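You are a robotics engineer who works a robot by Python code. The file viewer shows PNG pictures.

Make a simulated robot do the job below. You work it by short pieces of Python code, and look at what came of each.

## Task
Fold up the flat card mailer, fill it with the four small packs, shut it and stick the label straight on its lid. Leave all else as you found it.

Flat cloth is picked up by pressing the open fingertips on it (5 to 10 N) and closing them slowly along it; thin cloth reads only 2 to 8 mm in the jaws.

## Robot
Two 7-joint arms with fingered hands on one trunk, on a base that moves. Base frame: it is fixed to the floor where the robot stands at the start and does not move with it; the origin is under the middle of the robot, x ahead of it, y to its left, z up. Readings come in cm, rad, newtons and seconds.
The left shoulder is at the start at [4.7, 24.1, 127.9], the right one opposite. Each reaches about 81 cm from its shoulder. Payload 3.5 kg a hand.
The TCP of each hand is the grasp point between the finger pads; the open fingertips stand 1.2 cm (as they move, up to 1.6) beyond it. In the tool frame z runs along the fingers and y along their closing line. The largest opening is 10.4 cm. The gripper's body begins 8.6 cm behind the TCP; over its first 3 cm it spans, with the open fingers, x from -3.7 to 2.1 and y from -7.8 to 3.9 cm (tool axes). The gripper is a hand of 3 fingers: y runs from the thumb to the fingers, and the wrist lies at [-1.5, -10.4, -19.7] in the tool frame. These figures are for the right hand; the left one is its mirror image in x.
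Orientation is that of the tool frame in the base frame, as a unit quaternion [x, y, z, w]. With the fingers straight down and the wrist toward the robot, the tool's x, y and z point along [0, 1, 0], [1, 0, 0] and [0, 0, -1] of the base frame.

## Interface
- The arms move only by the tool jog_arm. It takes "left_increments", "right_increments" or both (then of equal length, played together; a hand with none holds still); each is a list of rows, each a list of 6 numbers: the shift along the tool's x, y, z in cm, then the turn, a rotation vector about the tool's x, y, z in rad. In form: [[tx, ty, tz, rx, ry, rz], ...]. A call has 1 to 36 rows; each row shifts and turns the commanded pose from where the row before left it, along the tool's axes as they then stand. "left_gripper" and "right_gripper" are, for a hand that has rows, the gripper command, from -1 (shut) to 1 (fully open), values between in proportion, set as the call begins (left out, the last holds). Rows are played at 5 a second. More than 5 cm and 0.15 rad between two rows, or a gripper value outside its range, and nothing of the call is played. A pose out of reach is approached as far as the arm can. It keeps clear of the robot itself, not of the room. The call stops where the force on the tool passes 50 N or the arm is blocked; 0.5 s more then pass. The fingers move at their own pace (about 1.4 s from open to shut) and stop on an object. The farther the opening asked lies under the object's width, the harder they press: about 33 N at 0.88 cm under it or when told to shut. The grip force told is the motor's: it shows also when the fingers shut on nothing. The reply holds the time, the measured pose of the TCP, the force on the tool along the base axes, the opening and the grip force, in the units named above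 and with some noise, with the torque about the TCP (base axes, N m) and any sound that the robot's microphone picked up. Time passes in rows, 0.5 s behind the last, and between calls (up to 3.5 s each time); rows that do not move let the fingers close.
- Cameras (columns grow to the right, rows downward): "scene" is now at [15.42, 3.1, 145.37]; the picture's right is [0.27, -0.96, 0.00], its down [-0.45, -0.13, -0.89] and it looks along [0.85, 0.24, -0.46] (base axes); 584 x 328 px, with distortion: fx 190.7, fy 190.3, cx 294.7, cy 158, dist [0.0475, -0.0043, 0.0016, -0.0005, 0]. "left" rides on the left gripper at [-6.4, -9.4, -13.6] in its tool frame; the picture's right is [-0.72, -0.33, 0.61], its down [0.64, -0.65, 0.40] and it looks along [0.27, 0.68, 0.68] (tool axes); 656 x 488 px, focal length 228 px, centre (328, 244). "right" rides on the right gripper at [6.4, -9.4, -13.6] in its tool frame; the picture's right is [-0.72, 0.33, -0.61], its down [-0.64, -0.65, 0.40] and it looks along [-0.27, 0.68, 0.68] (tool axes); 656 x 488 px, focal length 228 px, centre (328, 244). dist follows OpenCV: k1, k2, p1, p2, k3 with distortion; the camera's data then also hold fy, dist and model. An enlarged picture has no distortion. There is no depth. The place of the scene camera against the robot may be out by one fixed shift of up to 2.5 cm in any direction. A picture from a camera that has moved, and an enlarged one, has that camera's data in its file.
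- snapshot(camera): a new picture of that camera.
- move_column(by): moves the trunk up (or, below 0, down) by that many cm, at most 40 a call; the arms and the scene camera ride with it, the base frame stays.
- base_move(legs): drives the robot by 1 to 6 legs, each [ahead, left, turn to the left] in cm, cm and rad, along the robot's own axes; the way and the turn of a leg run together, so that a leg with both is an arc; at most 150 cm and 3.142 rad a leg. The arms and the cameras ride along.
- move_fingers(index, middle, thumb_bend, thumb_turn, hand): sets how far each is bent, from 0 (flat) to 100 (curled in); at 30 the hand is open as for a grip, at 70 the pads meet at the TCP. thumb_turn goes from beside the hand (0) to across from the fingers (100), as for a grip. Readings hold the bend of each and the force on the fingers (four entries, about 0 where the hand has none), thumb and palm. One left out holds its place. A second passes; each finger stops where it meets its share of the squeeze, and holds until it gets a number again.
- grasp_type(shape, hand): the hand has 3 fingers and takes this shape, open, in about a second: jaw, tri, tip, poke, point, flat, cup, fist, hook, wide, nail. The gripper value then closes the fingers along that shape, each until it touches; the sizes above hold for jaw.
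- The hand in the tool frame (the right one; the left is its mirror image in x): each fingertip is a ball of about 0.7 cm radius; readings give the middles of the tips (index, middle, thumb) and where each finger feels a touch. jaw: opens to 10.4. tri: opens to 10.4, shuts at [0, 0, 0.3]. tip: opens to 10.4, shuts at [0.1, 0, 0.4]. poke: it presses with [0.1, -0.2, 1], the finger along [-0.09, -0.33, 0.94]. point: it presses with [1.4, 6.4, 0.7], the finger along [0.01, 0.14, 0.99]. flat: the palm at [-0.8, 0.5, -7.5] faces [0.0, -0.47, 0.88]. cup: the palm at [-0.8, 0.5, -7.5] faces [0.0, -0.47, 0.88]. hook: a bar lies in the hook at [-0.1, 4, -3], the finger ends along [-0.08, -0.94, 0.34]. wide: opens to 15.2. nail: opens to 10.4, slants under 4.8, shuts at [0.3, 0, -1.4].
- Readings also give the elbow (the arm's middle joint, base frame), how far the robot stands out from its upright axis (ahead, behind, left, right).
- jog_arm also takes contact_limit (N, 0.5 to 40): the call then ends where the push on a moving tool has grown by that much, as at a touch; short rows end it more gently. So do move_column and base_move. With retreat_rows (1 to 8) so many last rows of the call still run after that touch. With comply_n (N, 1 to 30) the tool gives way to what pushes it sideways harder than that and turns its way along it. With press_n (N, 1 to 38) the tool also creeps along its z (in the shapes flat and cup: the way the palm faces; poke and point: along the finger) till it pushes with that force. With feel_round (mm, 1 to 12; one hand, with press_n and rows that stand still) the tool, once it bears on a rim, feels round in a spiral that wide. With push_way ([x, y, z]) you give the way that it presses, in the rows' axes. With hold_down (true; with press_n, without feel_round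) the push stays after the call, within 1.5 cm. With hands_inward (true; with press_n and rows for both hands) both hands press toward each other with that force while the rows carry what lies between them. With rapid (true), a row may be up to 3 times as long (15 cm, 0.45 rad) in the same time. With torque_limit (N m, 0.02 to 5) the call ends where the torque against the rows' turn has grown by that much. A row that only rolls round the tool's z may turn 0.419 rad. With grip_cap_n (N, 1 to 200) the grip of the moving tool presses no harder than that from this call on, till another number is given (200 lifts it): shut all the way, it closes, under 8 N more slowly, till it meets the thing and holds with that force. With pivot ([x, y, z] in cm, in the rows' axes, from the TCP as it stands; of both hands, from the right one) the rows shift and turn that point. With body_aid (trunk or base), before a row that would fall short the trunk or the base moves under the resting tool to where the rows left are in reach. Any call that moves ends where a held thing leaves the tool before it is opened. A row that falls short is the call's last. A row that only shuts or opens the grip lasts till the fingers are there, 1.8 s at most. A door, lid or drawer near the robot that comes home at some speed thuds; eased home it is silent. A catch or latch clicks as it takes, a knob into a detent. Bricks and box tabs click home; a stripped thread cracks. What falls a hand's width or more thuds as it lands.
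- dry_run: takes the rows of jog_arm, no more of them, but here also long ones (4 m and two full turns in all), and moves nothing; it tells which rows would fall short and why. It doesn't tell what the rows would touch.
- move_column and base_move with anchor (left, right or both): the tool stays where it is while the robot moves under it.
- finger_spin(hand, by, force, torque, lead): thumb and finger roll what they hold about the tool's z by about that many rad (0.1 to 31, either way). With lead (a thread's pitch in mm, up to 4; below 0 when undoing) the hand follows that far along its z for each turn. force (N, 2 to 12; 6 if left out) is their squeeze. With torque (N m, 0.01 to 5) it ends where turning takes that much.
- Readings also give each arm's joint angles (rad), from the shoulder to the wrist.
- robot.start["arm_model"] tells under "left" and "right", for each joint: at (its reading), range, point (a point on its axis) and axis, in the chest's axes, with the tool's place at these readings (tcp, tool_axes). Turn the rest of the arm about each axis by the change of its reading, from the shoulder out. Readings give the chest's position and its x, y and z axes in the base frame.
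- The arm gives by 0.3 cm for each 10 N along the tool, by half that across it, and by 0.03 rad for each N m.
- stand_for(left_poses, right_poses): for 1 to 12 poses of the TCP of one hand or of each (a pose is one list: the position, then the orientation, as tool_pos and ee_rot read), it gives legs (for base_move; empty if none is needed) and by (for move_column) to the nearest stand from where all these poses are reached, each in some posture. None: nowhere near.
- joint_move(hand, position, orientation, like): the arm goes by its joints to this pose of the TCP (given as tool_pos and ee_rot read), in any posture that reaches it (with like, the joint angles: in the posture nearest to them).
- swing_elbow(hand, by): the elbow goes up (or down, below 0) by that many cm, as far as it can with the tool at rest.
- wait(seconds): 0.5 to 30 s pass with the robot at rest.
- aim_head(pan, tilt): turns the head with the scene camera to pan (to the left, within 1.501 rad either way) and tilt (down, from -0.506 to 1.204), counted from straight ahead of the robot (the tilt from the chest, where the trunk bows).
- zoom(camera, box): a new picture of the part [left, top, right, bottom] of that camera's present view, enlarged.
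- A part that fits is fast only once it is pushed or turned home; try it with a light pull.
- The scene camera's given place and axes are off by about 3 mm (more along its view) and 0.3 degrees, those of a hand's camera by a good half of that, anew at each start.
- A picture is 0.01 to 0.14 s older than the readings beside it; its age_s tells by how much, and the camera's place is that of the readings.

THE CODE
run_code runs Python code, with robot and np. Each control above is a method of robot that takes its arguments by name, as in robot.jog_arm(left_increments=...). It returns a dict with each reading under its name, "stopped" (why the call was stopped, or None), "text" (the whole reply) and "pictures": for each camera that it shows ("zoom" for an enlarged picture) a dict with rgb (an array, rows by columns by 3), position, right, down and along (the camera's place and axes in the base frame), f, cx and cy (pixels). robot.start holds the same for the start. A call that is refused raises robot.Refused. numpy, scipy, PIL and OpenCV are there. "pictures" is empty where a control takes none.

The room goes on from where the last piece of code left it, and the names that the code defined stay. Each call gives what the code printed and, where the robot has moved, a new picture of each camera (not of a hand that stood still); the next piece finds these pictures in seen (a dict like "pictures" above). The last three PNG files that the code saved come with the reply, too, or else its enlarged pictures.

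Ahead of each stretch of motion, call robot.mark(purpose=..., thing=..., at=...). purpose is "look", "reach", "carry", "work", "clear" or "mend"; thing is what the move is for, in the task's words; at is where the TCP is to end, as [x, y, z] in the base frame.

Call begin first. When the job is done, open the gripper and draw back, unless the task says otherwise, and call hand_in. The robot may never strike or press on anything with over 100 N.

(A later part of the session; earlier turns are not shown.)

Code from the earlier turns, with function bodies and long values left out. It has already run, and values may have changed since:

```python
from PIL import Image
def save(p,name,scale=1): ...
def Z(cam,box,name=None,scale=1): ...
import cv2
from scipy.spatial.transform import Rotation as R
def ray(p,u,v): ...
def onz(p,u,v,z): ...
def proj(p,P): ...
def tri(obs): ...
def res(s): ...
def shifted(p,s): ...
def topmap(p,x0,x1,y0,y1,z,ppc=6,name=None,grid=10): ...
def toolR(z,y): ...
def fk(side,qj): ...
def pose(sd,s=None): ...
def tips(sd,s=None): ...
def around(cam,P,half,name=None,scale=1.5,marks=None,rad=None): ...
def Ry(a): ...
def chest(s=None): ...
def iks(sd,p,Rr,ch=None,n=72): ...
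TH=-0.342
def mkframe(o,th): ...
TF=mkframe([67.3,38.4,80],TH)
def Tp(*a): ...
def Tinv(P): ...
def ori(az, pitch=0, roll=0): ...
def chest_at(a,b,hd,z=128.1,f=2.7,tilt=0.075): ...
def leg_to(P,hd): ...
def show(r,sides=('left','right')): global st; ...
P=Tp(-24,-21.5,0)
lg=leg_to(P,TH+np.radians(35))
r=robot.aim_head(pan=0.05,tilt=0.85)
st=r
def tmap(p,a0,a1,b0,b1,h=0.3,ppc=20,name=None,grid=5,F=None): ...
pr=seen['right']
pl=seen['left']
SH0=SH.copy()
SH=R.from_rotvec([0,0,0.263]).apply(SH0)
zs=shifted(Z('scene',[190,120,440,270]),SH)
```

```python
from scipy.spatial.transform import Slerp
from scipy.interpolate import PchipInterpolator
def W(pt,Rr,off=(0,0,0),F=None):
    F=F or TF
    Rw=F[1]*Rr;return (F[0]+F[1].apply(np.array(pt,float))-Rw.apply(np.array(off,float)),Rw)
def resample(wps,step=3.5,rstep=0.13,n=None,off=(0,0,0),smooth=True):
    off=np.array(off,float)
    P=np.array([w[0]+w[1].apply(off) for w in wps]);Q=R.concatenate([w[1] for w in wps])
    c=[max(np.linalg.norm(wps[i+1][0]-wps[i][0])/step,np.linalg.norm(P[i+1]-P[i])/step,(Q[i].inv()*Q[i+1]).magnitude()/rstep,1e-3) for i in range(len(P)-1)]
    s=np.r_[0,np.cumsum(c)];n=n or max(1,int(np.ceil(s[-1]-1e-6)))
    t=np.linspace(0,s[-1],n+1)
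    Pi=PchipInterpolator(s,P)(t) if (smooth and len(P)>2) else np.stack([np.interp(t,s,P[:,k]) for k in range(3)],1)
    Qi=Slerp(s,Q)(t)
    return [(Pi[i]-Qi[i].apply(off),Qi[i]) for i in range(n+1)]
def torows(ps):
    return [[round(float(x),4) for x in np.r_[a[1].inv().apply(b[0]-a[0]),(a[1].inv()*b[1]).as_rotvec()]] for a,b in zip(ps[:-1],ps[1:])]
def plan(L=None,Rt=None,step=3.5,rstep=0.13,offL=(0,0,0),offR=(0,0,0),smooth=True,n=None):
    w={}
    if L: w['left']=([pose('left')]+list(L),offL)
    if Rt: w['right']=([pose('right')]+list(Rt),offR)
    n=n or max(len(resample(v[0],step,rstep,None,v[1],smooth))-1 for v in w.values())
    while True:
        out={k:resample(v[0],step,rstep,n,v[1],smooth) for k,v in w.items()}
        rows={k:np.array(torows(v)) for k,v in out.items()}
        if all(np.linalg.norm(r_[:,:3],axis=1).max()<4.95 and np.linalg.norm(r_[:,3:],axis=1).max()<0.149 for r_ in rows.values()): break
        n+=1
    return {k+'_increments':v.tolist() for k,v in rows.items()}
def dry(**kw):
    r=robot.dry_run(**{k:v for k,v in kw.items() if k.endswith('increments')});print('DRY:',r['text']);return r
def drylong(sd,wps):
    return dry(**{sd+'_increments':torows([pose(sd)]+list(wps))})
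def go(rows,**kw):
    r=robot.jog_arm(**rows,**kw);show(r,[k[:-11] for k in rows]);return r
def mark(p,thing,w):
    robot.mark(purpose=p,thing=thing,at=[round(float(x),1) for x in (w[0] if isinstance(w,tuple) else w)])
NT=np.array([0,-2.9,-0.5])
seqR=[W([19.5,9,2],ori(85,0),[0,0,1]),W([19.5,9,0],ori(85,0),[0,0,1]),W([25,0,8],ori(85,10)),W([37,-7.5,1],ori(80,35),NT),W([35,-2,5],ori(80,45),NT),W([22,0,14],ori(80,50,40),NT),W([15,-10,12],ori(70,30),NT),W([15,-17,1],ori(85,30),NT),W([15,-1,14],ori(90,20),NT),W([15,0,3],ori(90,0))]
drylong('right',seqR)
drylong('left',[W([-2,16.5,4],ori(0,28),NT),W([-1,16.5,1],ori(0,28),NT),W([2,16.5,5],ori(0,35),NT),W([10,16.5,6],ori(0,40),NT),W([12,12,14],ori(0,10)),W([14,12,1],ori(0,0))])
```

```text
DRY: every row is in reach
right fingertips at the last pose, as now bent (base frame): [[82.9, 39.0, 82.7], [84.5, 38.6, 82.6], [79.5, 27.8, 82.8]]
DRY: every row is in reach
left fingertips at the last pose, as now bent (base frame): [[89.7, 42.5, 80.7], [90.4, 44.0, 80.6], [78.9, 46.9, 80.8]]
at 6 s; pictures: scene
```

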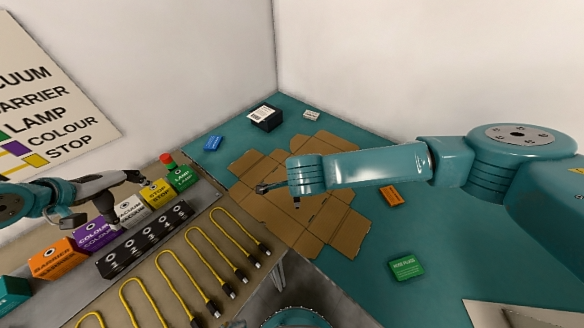

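```python
wl=W([-2,16.5,3.5],ori(0,28),NT);wr=W([19.5,9,1.4],ori(85,0),[0,0,1.05])
mark('reach','front wall of the mailer (right hand: its base)',wl)
r=robot.grasp_type(shape='nail',hand='left');show(r,['left']);print(r['left_fingertips'])
rows=plan(L=[W([-6,20,9],ori(8,20),NT),wl],Rt=[wr],step=2.6)
r=go(rows,left_gripper=-0.15);print(r['left_fingertips'])
z1=around('scene',tips('left')[2],40,'a.png',2,tips('left'),0.7)
```

```text
t 6.5 stopped: None
  left T [-19.3   34.72  16.3 ] F [-0.1 -0.6 -0.7] w 9.77 g 0.0 nail [31.0, 90.0, 30.0, 97.0] ff [0.0, 0.0, 0.1, 0.1, 0.0, 0.1]
     tips [[-14.56, 38.01, 16.15], [-20.12, 35.26, 20.51], [-24.2, 31.32, 16.09]] elb [-52.  16.  29.] q [-0.36  0.83  0.49  2.17  0.86 -1.23  0.17]
[[-0.01, 5.77, 0.15], [0.92, -0.36, -4.21], [0.01, -5.96, 0.21]]
t 9.7 stopped: None
  + left joints allow a turn about the tool's z of [0.175, -0.524]
  + right joints allow a turn about the tool's z of [0.0, 0.0]
  left T [ 0.77 16.49  4.42] F [ 0.2  0.9 -0.2] w 4.35 g 0.0 nail [62.0, 93.0, 40.0, 100.0] ff [0.0, 0.0, 0.0, 0.1, 0.0, 0.0]
     tips [[2.71, 16.46, 7.01], [-1.71, 17.4, 8.32], [-2.61, 16.38, 4.36]] elb [-45.  14.  23.] q [-0.08  0.62 -0.4   1.87  0.81 -0.34 -0.35]
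  right T [19.43  8.97  2.55] F [ 0.3  0.1 -0.1] w 10.37 g 0.1 jaw [30.0, 30.0, 30.0, 97.0] ff [0.1, 0.0, 0.0, 0.1, 0.1, 0.1]
     tips [[19.32, 14.8, 2.3], [20.98, 14.72, 2.1], [18.89, 3.14, 2.37]] elb [ 18. -24.  39.] q [ 1.4   0.13 -2.15  1.08 -1.77  0.29 -2.8 ]
[[-0.04, 2.92, -1.38], [0.89, -0.37, -4.61], [-0.12, -3.02, -1.53]]
at 10 s; pictures: scene, right, left, a.png
```

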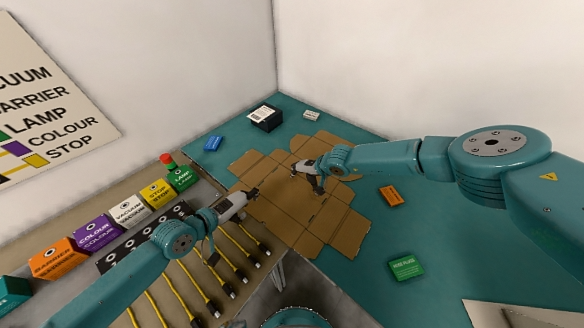

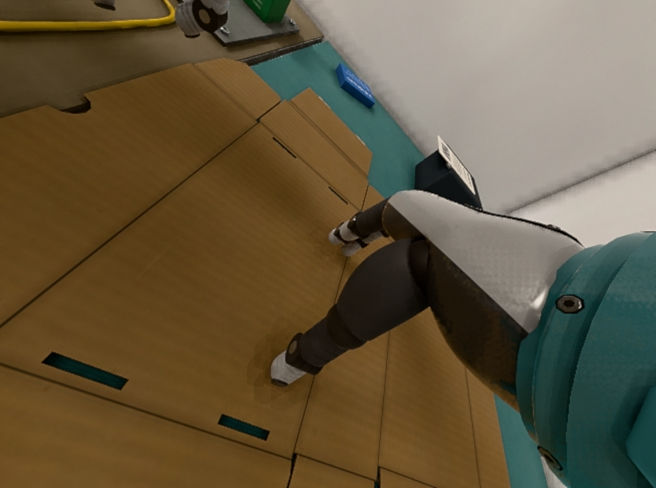

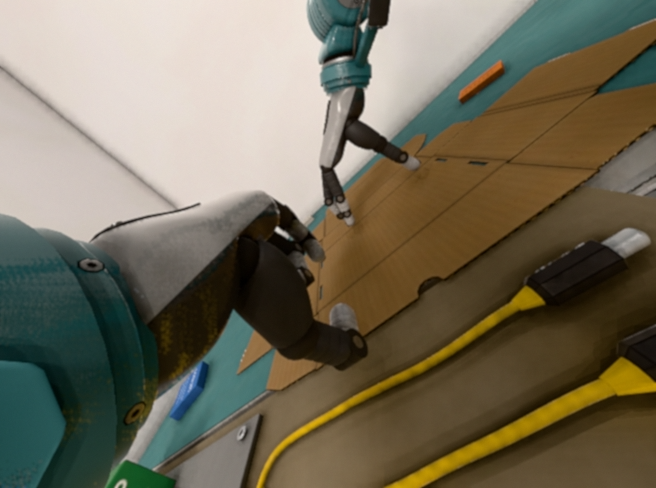

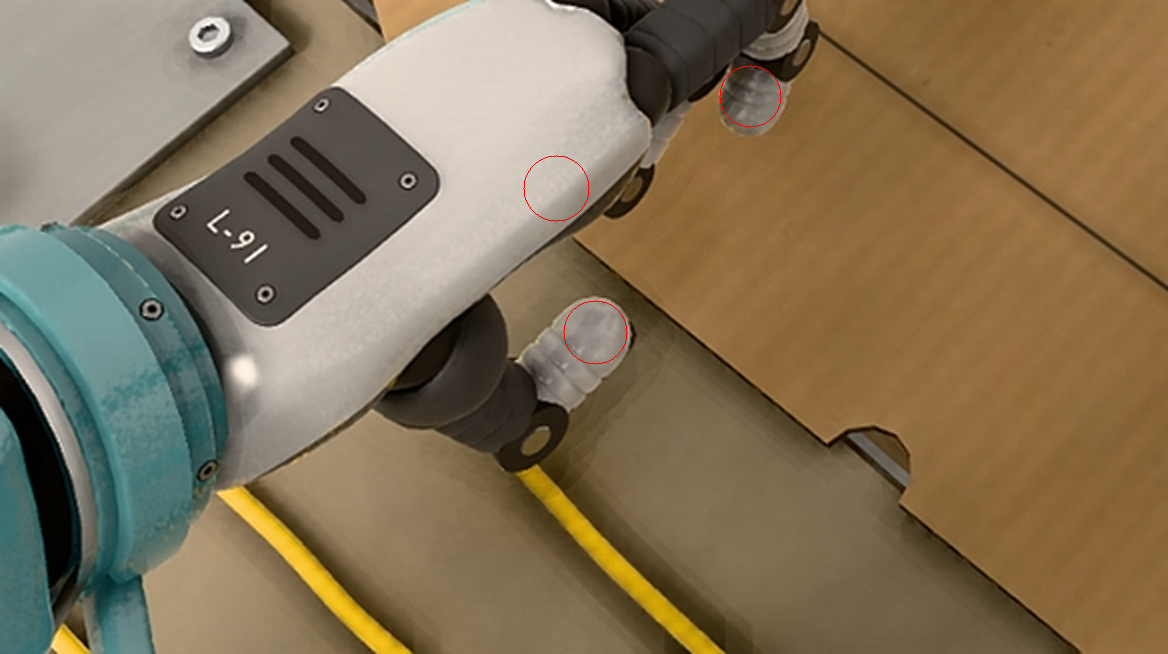

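```python
T=tips('left')
z2=around('left',T[2],45,'a.png',1.5,T,0.7)
z3=around('right',T[2],45,'b.png',1.5,T,0.7)
z4=around('left',T[0],45,'c.png',1.5,T,0.7)
```

```text
at 10 s; pictures: a.png, b.png, c.png
```

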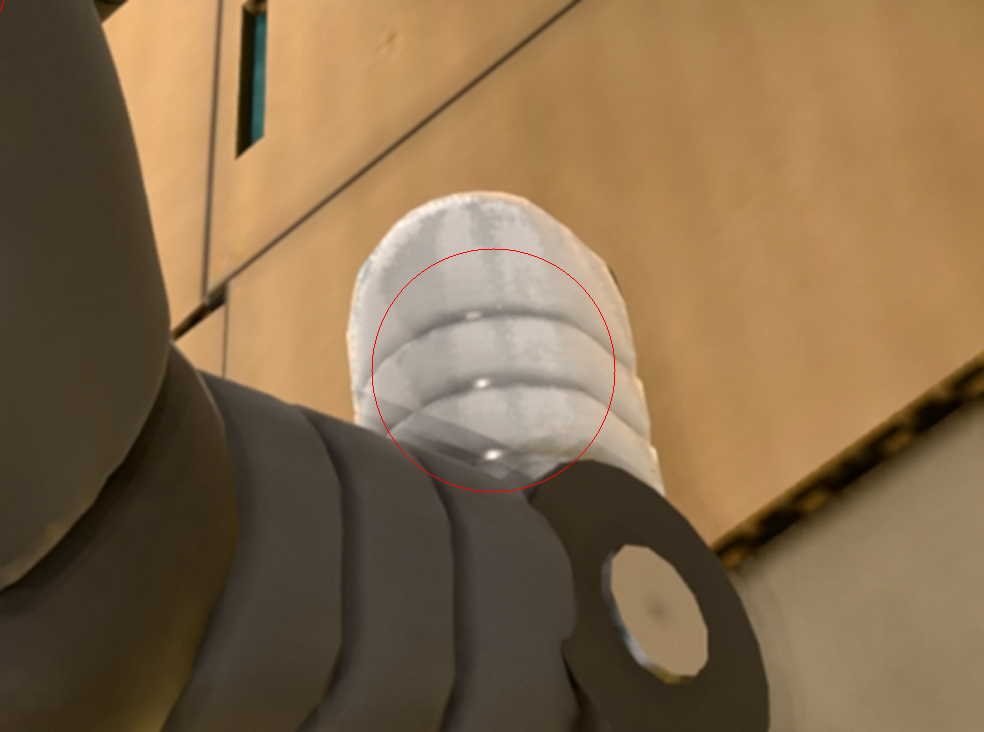

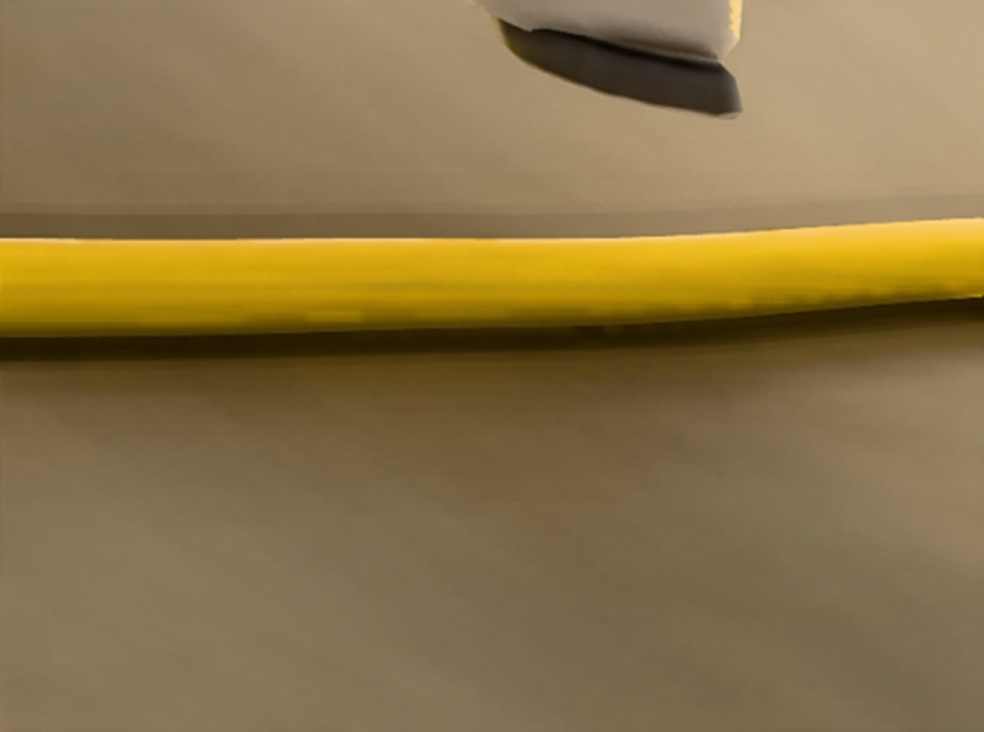

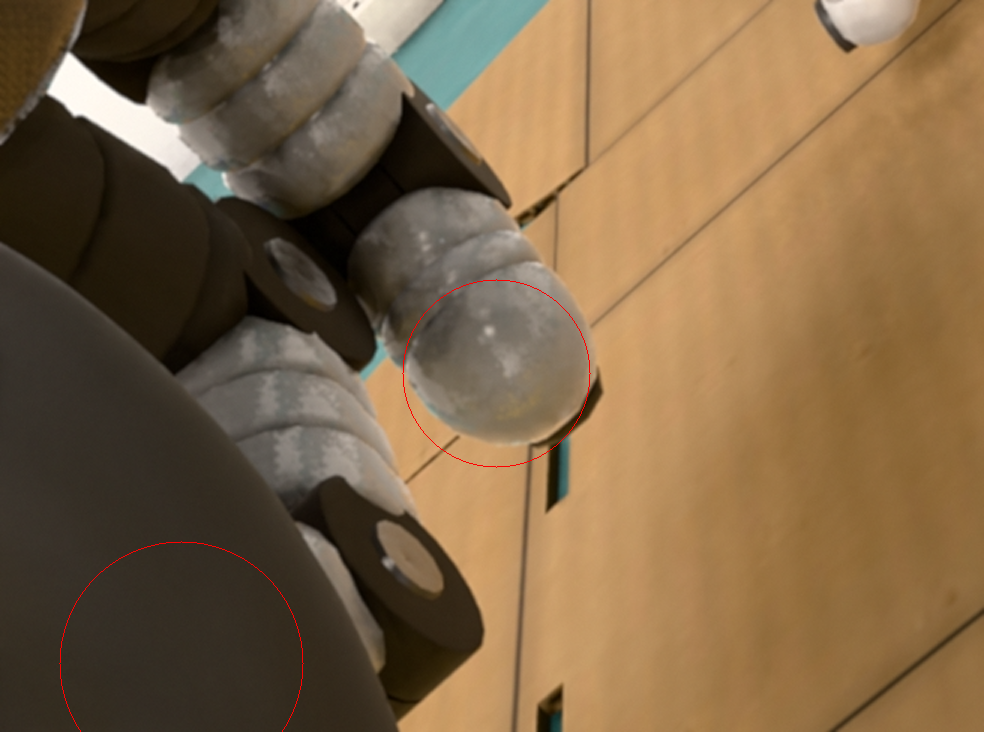

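```python
P,e=tri([(z1,539/2,440/2),(z2,657/1.5,612/1.5)]);p,Rr=pose('left');print(Tinv(P),e,Rr.inv().apply(P-p))
o,d=ray(z2,657/1.5,612/1.5);o=Rr.inv().apply(o-p);d=Rr.inv().apply(d)
for x in(-0.9,-1.1,-1.3):print(o+d*(x-o[0])/d[0])
o,d=ray(z3,738/1.5,115/1.5);o=Tinv(o);d=TF[1].inv().apply(d)
for b in (15.9,16.4):print(o+d*(b-o[1])/d[1])
mark('work','hold the mailer base down',W([19.5,9,0.2],ori(85,0),[0,0,1.05]))
rows=plan(Rt=[W([19.5,9,0.5],ori(85,0),[0,0,1.05])],n=2)
rows['right_increments']+= [[0]*6]*4
r=go(rows,press_n=8,hold_down=True);print(r['text'][-600:])
```

```text
[-4.98 15.49  4.37] [0.0, 0.0] [-1.01 -5.1  -2.65]
[-0.9  -5.02 -2.43]
[-1.1  -5.18 -2.84]
[-1.3  -5.34 -3.25]
[-0.97 15.9   4.48]
[-1.4  16.4   4.11]
t 11.3 stopped: None
  + left_mean force [0.09, 0.2, -0.09]
  + right_mean force [-2.6, -2.54, 9.82]
  + right_still pressing with 8
  + right_touch [None, [-0.86, 6.28, 1.23], None]
  + right joints allow a turn about the tool's z of [0.0, 0.0]
  right T [19.65  9.26  1.3 ] F [-0.5 -3.   8.5] w 10.39 g 0.0 jaw [30.0, 29.0, 30.0, 97.0] ff [0.0, 7.4, 0.0, 0.0, 0.2, 0.0]
     tips [[19.57, 15.1, 1.17], [21.23, 15.08, 1.06], [19.14, 3.28, 0.99]] elb [ 18. -24.  38.] q [ 1.36  0.12 -2.15  1.03 -1.76  0.25 -2.82]
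7.4, 0.0, 0.0, 0.2, 0.0]
right_fingertips: [[0.59, 5.81, 0.24], [-1.06, 5.93, 0.36], [-0.01, -6.0, 0.19]]
right_touch: [-, [-0.86, 6.28, 1.23], -]
right_joint angles: [1.36, 0.122, -2.154, 1.028, -1.765, 0.248, -2.819]
right_elbow: [75.98, 10.31, 117.82]
right joints allow a turn about the tool's z of: [0.0, 0.0]
trunk travel left (down, up): [-37.5, 37.9]
robot x, y, heading: [37.23, 26.14, 0.263]
stands out: [60.1, 24.0, 48.2, 33.1]
chest position: [39.69, 26.64, 128.18]
chest axes: [[0.962, 0.2626, -0.0741], [-0.2633, 0.9647, 0.0002], [0.0716, 0.0193, 0.9972]]
head pan, tilt: [0.051, 0.848]
at 11 s; pictures: scene, right
```

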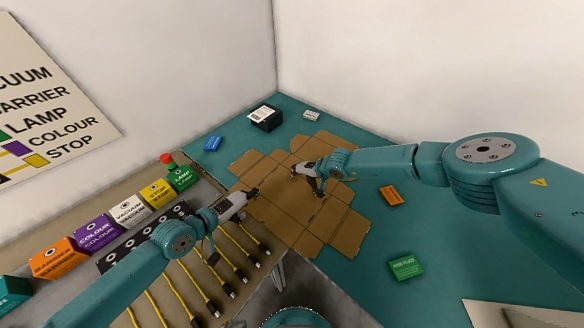

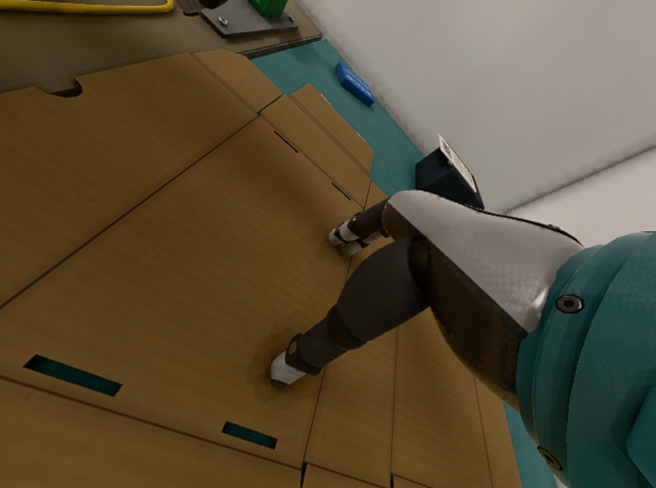

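```python
NT=np.array([-0.12,-3.02,-1.53])
wl=W([-1.35,16.5,1.5],ori(0,10),NT)
mark('reach','edge of the front wall',W([-1.35,16.5,1.0],ori(0,10),NT))
r=go(plan(L=[wl],offL=NT,step=1.2))
r=go(plan(L=[W([-1.35,16.5,0.5],ori(0,10),NT)],step=0.17),contact_limit=2);print(r['left_fingertips'])
z1=around('scene',tips('left')[2],30,'a.png',2)
z2=around('right',tips('left')[2],45,'b.png',1.5)
```

```text
t 12.7 stopped: None
  + right_still pressing with 8
  + right_touch [None, [-0.92, 6.32, 1.07], [0.06, -6.01, 0.91]]
  + left joints allow a turn about the tool's z of [3.491, -0.698]
  left T [ 1.78 16.56  0.63] F [0.  0.2 0.9] w 4.35 g 0.0 nail [62.0, 93.0, 40.0, 100.0] ff [0.0, 0.0, 0.0, 0.1, 0.1, 0.0]
     tips [[4.42, 16.51, 2.5], [0.61, 17.44, 5.11], [-1.46, 16.44, 1.61]] elb [-39.  12.  20.] q [ 0.07  0.46 -0.39  1.78  0.6  -0.78 -0.24]
t 14.6 stopped: stopped in row 7 (left hand): the force on the tool changed by as much as was asked; the commanded pose now lies on the row's line, as far along as the tool got
  + right_still pressing with 8
  + right_touch [None, [-0.93, 6.34, 1.02], [0.04, -5.94, 0.94]]
  + left joints allow a turn about the tool's z of [3.491, -0.698]
  + stopped in row 7 (left hand) the force on the tool changed by as much as was asked; the commanded pose now lies on the row's line, as far along as the tool got
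  left T [ 1.92 16.58 -0.08] F [-0.4  0.5  0.3] w 4.35 g 0.1 nail [62.0, 93.0, 40.0, 100.0] ff [0.0, 0.0, 0.1, 0.0, 0.1, 0.0]
     tips [[4.55, 16.54, 1.79], [0.75, 17.47, 4.4], [-1.32, 16.46, 0.9]] elb [-39.  12.  20.] q [ 0.07  0.46 -0.4   1.75  0.6  -0.76 -0.25]
[[-0.04, 2.92, -1.38], [0.89, -0.37, -4.61], [-0.12, -3.02, -1.53]]
at 15 s; pictures: scene, right, left, a.png, b.png
```

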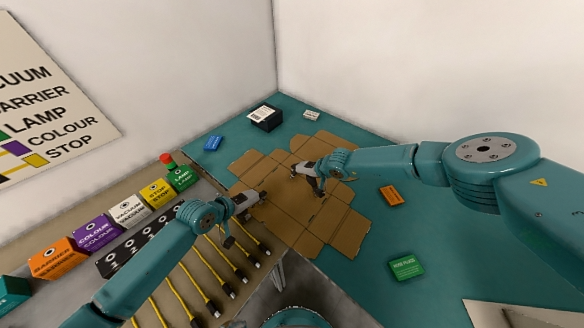

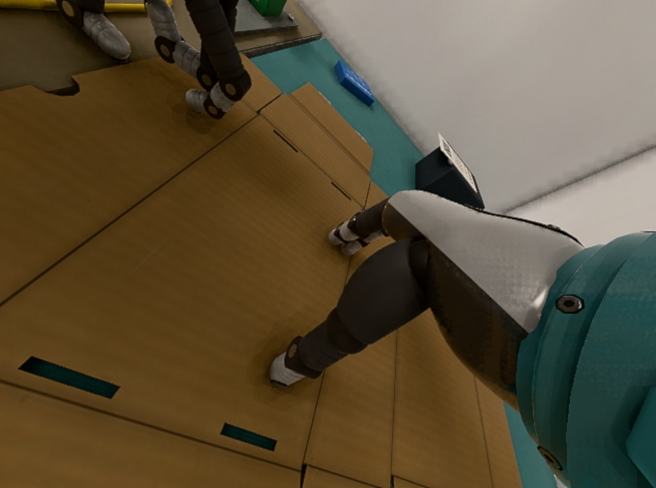

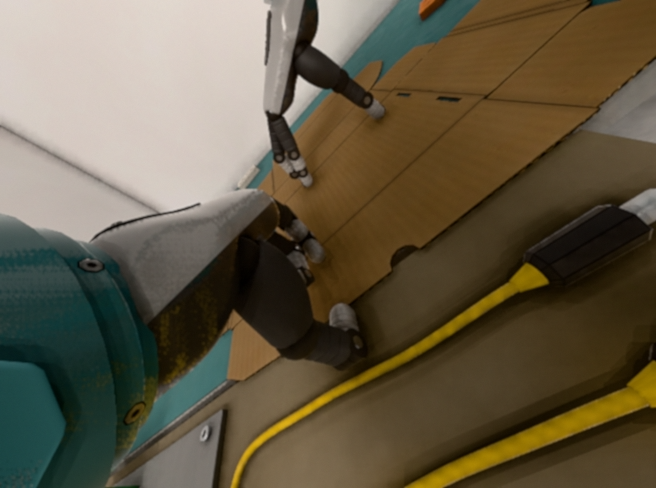

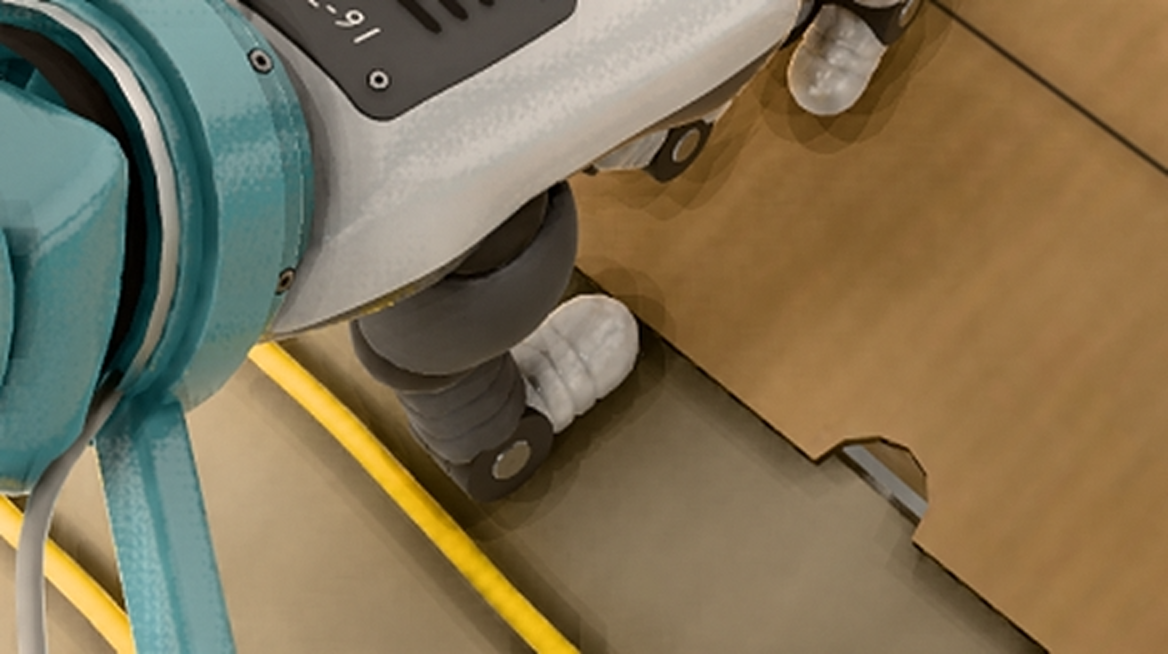

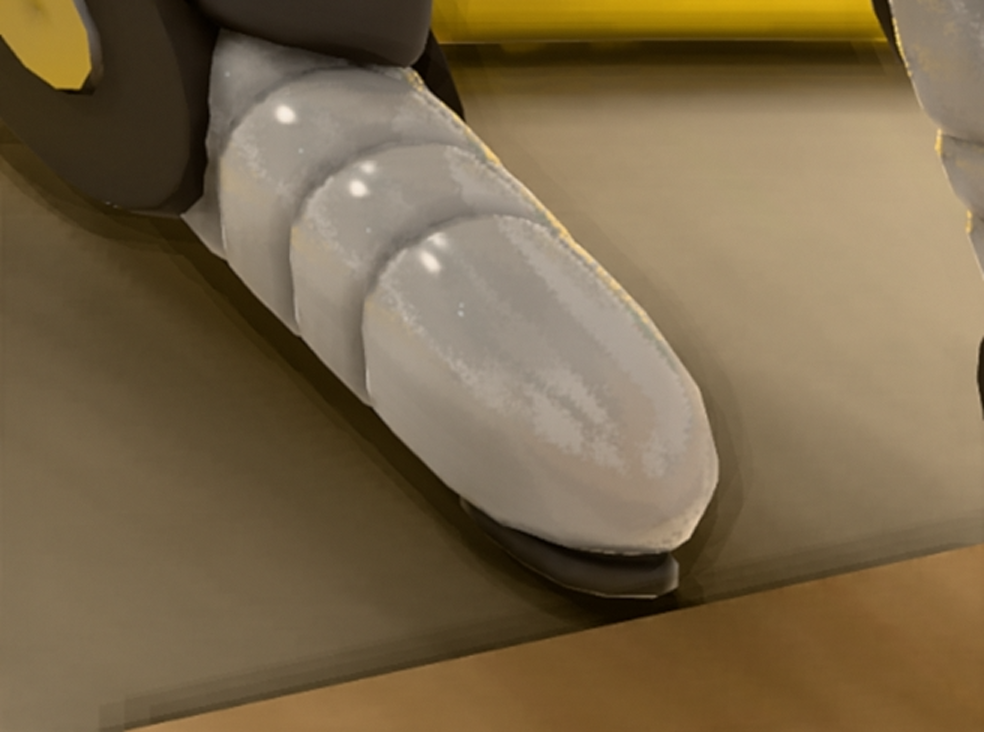

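```python
def dirrows(sd,d,n,F=None):
    F=F or TF
    p,Rr=pose(sd);v=Rr.inv().apply(F[1].apply(np.array(d,float)))/n
    return [[float(x) for x in v]+[0,0,0] for _ in range(n)]
def tooldir(sd,d):
    v=pose(sd)[1].inv().apply(TF[1].apply(np.array(d,float)));return [float(x) for x in v/np.linalg.norm(v)]
mark('work','slide the nail under the front wall',W([-0.2,16.5,0.9],ori(0,10),NT))
r=go({'left_increments':[[0]*6]*2+dirrows('left',[1.1,0,0],5)},press_n=2,push_way=tooldir('left',[0,0,-1]));print(r['left_fingertips'])
z1=around('scene',tips('left')[2],30,'a.png',2)
z2=around('right',tips('left')[2],45,'b.png',1.5)
```

```text
t 16.5 stopped: None
  + left_touch [None, None, [0.27, -2.85, -0.58]]
  + right_still pressing with 8
  + right_touch [None, [-0.92, 6.18, 1.09], [-0.07, -5.94, 0.88]]
  + left joints allow a turn about the tool's z of [3.316, -0.698]
  left T [ 2.82 16.63 -0.02] F [-4.8  0.7  1.6] w 4.59 g 0.2 nail [62.0, 93.0, 39.0, 100.0] ff [0.0, 0.0, 0.0, 0.0, 6.1, 0.0]
     tips [[5.46, 16.6, 1.84], [1.67, 17.5, 4.46], [-0.48, 16.48, 0.81]] elb [-38.  12.  20.] q [ 0.1   0.44 -0.41  1.73  0.59 -0.77 -0.25]
[[-0.04, 2.92, -1.38], [0.89, -0.37, -4.61], [-0.13, -3.11, -1.38]]
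at 18 s; pictures: scene, left, a.png, b.png
```

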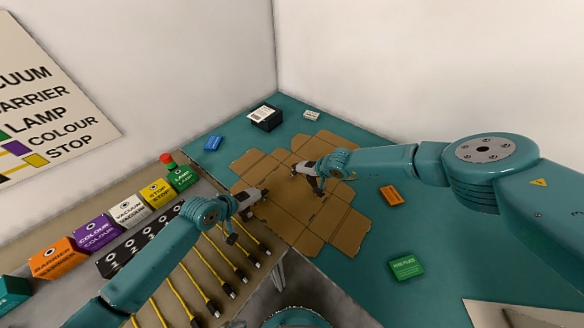

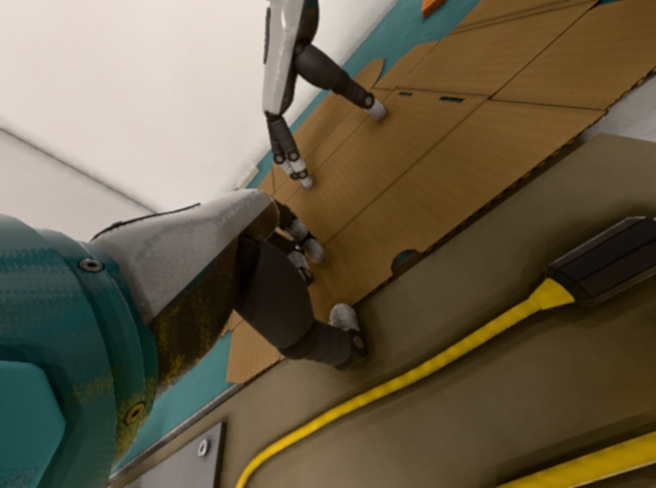

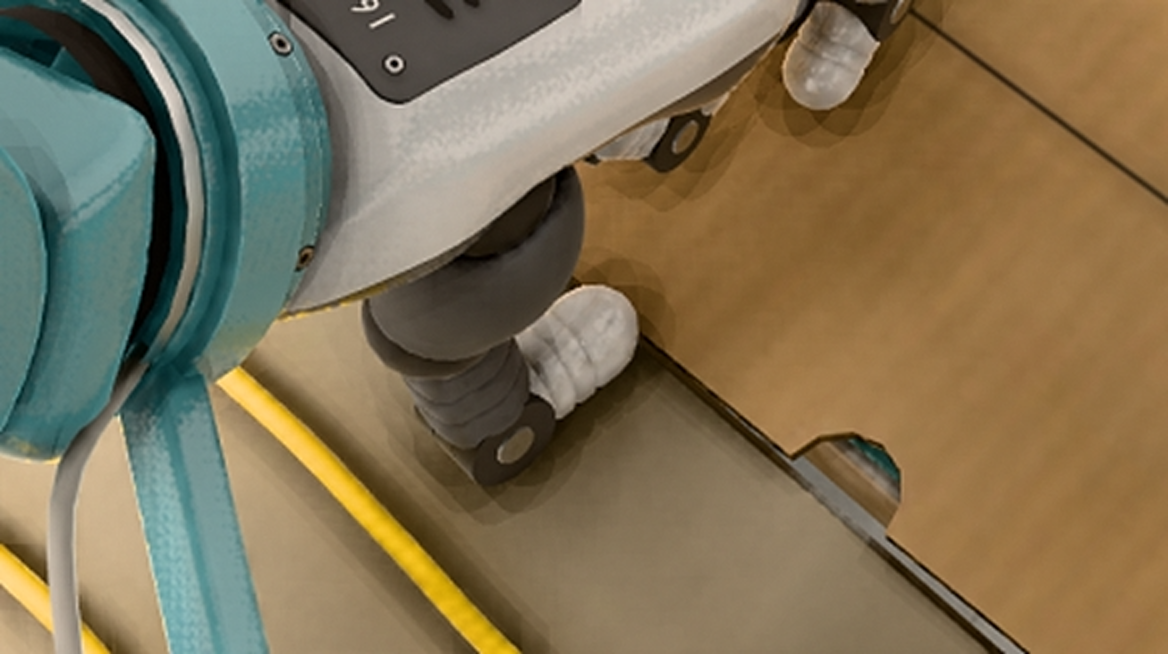

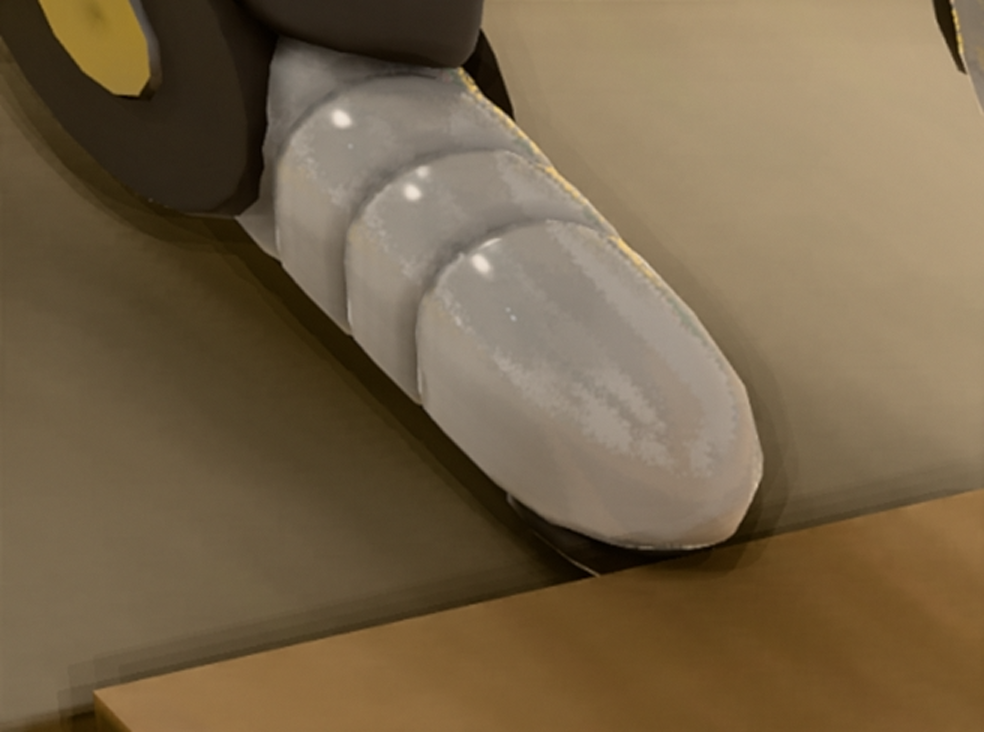

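```python
def snap(cam):
    p=robot.snapshot(camera=cam)['pictures'][cam]
    return shifted(p,SH) if cam=='scene' else p
_=tmap(snap('right'),-3,27,-5,35,0.19,26,'a.png',grid=2)
zs=shifted(Z('scene',[215,140,385,270]),SH);_=tmap(zs,-3,27,-5,35,0.19,26,'b.png',grid=2)
```

```text
at 18 s; pictures: a.png, b.png
```

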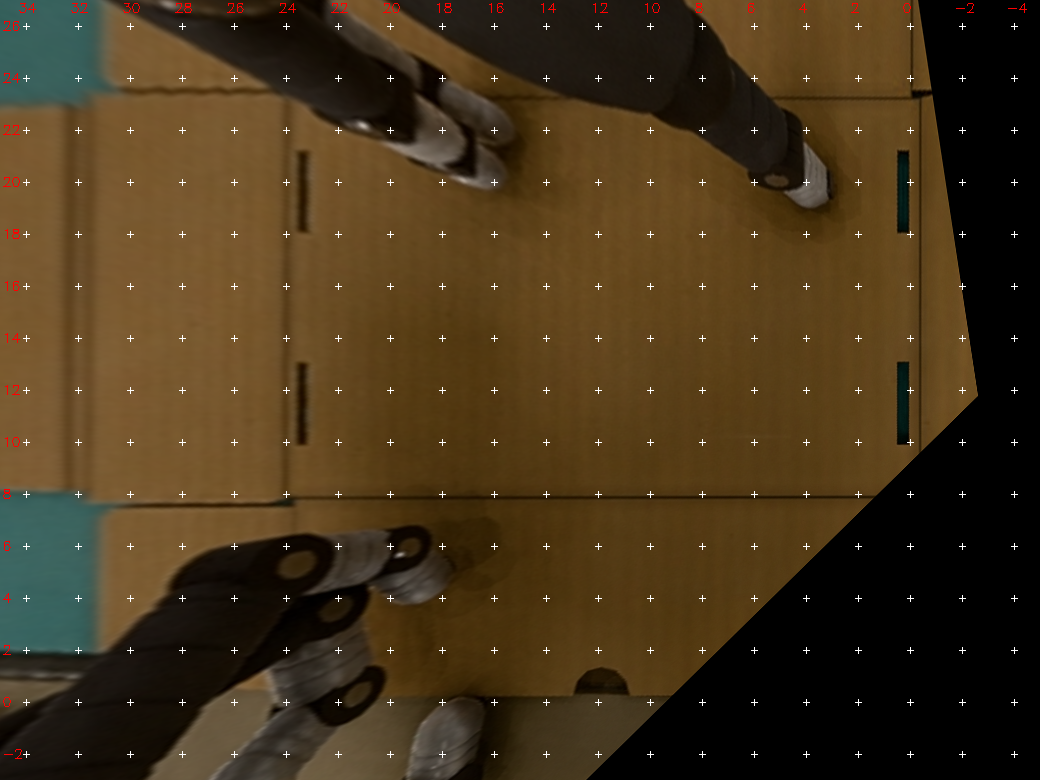

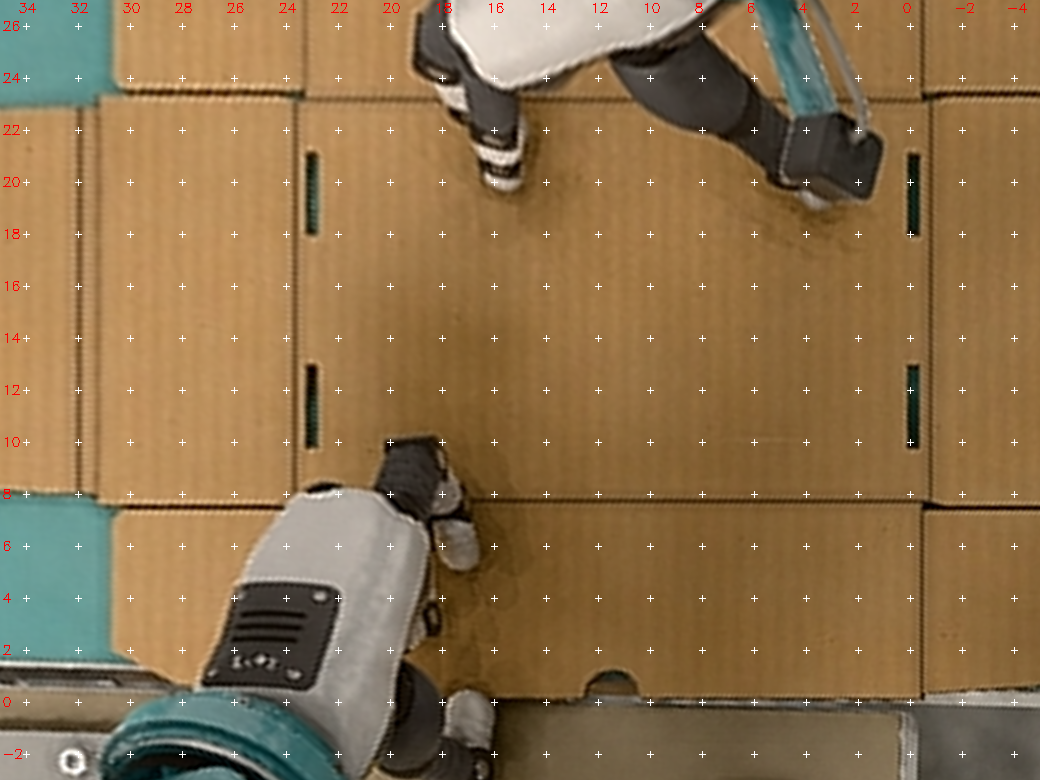

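```python
p,Rr=pose('left');Noff=Rr.inv().apply(Tp(0.25,16.5,0.12)-p);print(Noff)
R_now=TF[1].inv()*Rr
wps=[]
for th in [3,7,12,18,24,30,37,44,50]:
    t=np.radians(th)
    wps.append(W([7.85-7.6*np.cos(t),16.5,0.12+7.6*np.sin(t)],R.from_euler('y',-th/3,degrees=True)*R_now,Noff))
mark('work','fold up the front wall',wps[-1])
r=go({'left_increments':torows([pose('left')]+wps)});print(r['left_fingertips'])
z1=around('scene',Tp(5,12,3),70,'a.png',2)
```

```text
[-0.12 -2.51 -0.57]
t 20.0 stopped: None
  + right_still pressing with 8
  + right_touch [None, [-0.89, 6.17, 1.12], None]
  + left joints allow a turn about the tool's z of [4.712, -0.524]
  left T [ 5.82 16.63  6.57] F [-0.   0.9 -0.7] w 4.33 g 0.0 nail [62.0, 93.0, 41.0, 100.0] ff [0.0, 0.1, 0.0, 0.0, 0.1, 0.0]
     tips [[7.8, 16.6, 9.12], [3.41, 17.52, 10.52], [2.49, 16.43, 6.58]] elb [-40.  13.  21.] q [ 0.06  0.49 -0.38  1.83  0.72 -0.53 -0.31]
[[-0.04, 2.92, -1.38], [0.89, -0.37, -4.61], [-0.19, -2.97, -1.51]]
at 20 s; pictures: scene, left, a.png
```

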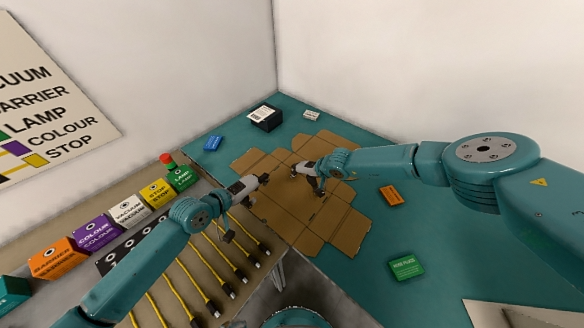

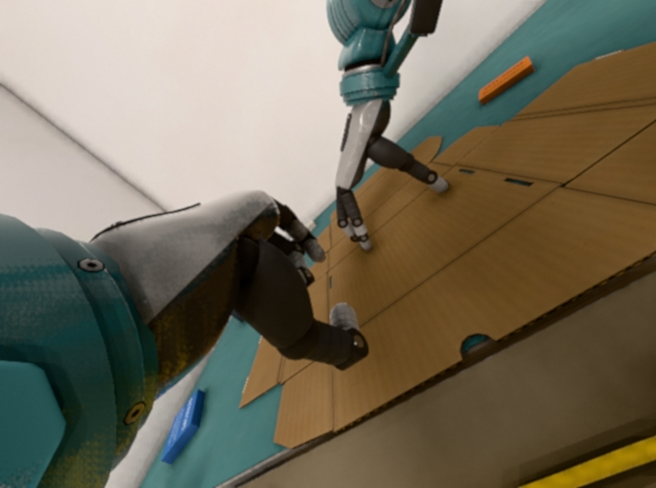

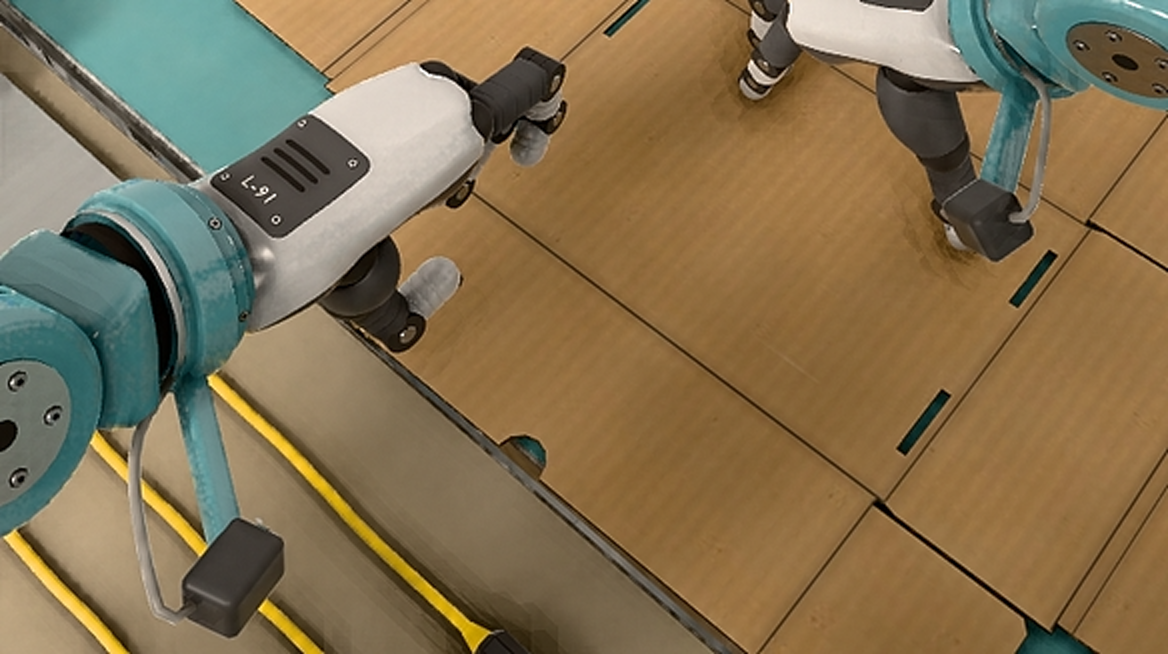

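```python
_=tmap(snap('right'),-3,27,-5,35,0.19,26,'a.png',grid=2)
_=tmap(snap('left'),-3,27,-5,35,0.19,26,'b.png',grid=2)
z2=around('left',Tp(0.7,13,0.1),90,'c.png',1.5)
```

```text
at 20 s; pictures: a.png, b.png, c.png
```

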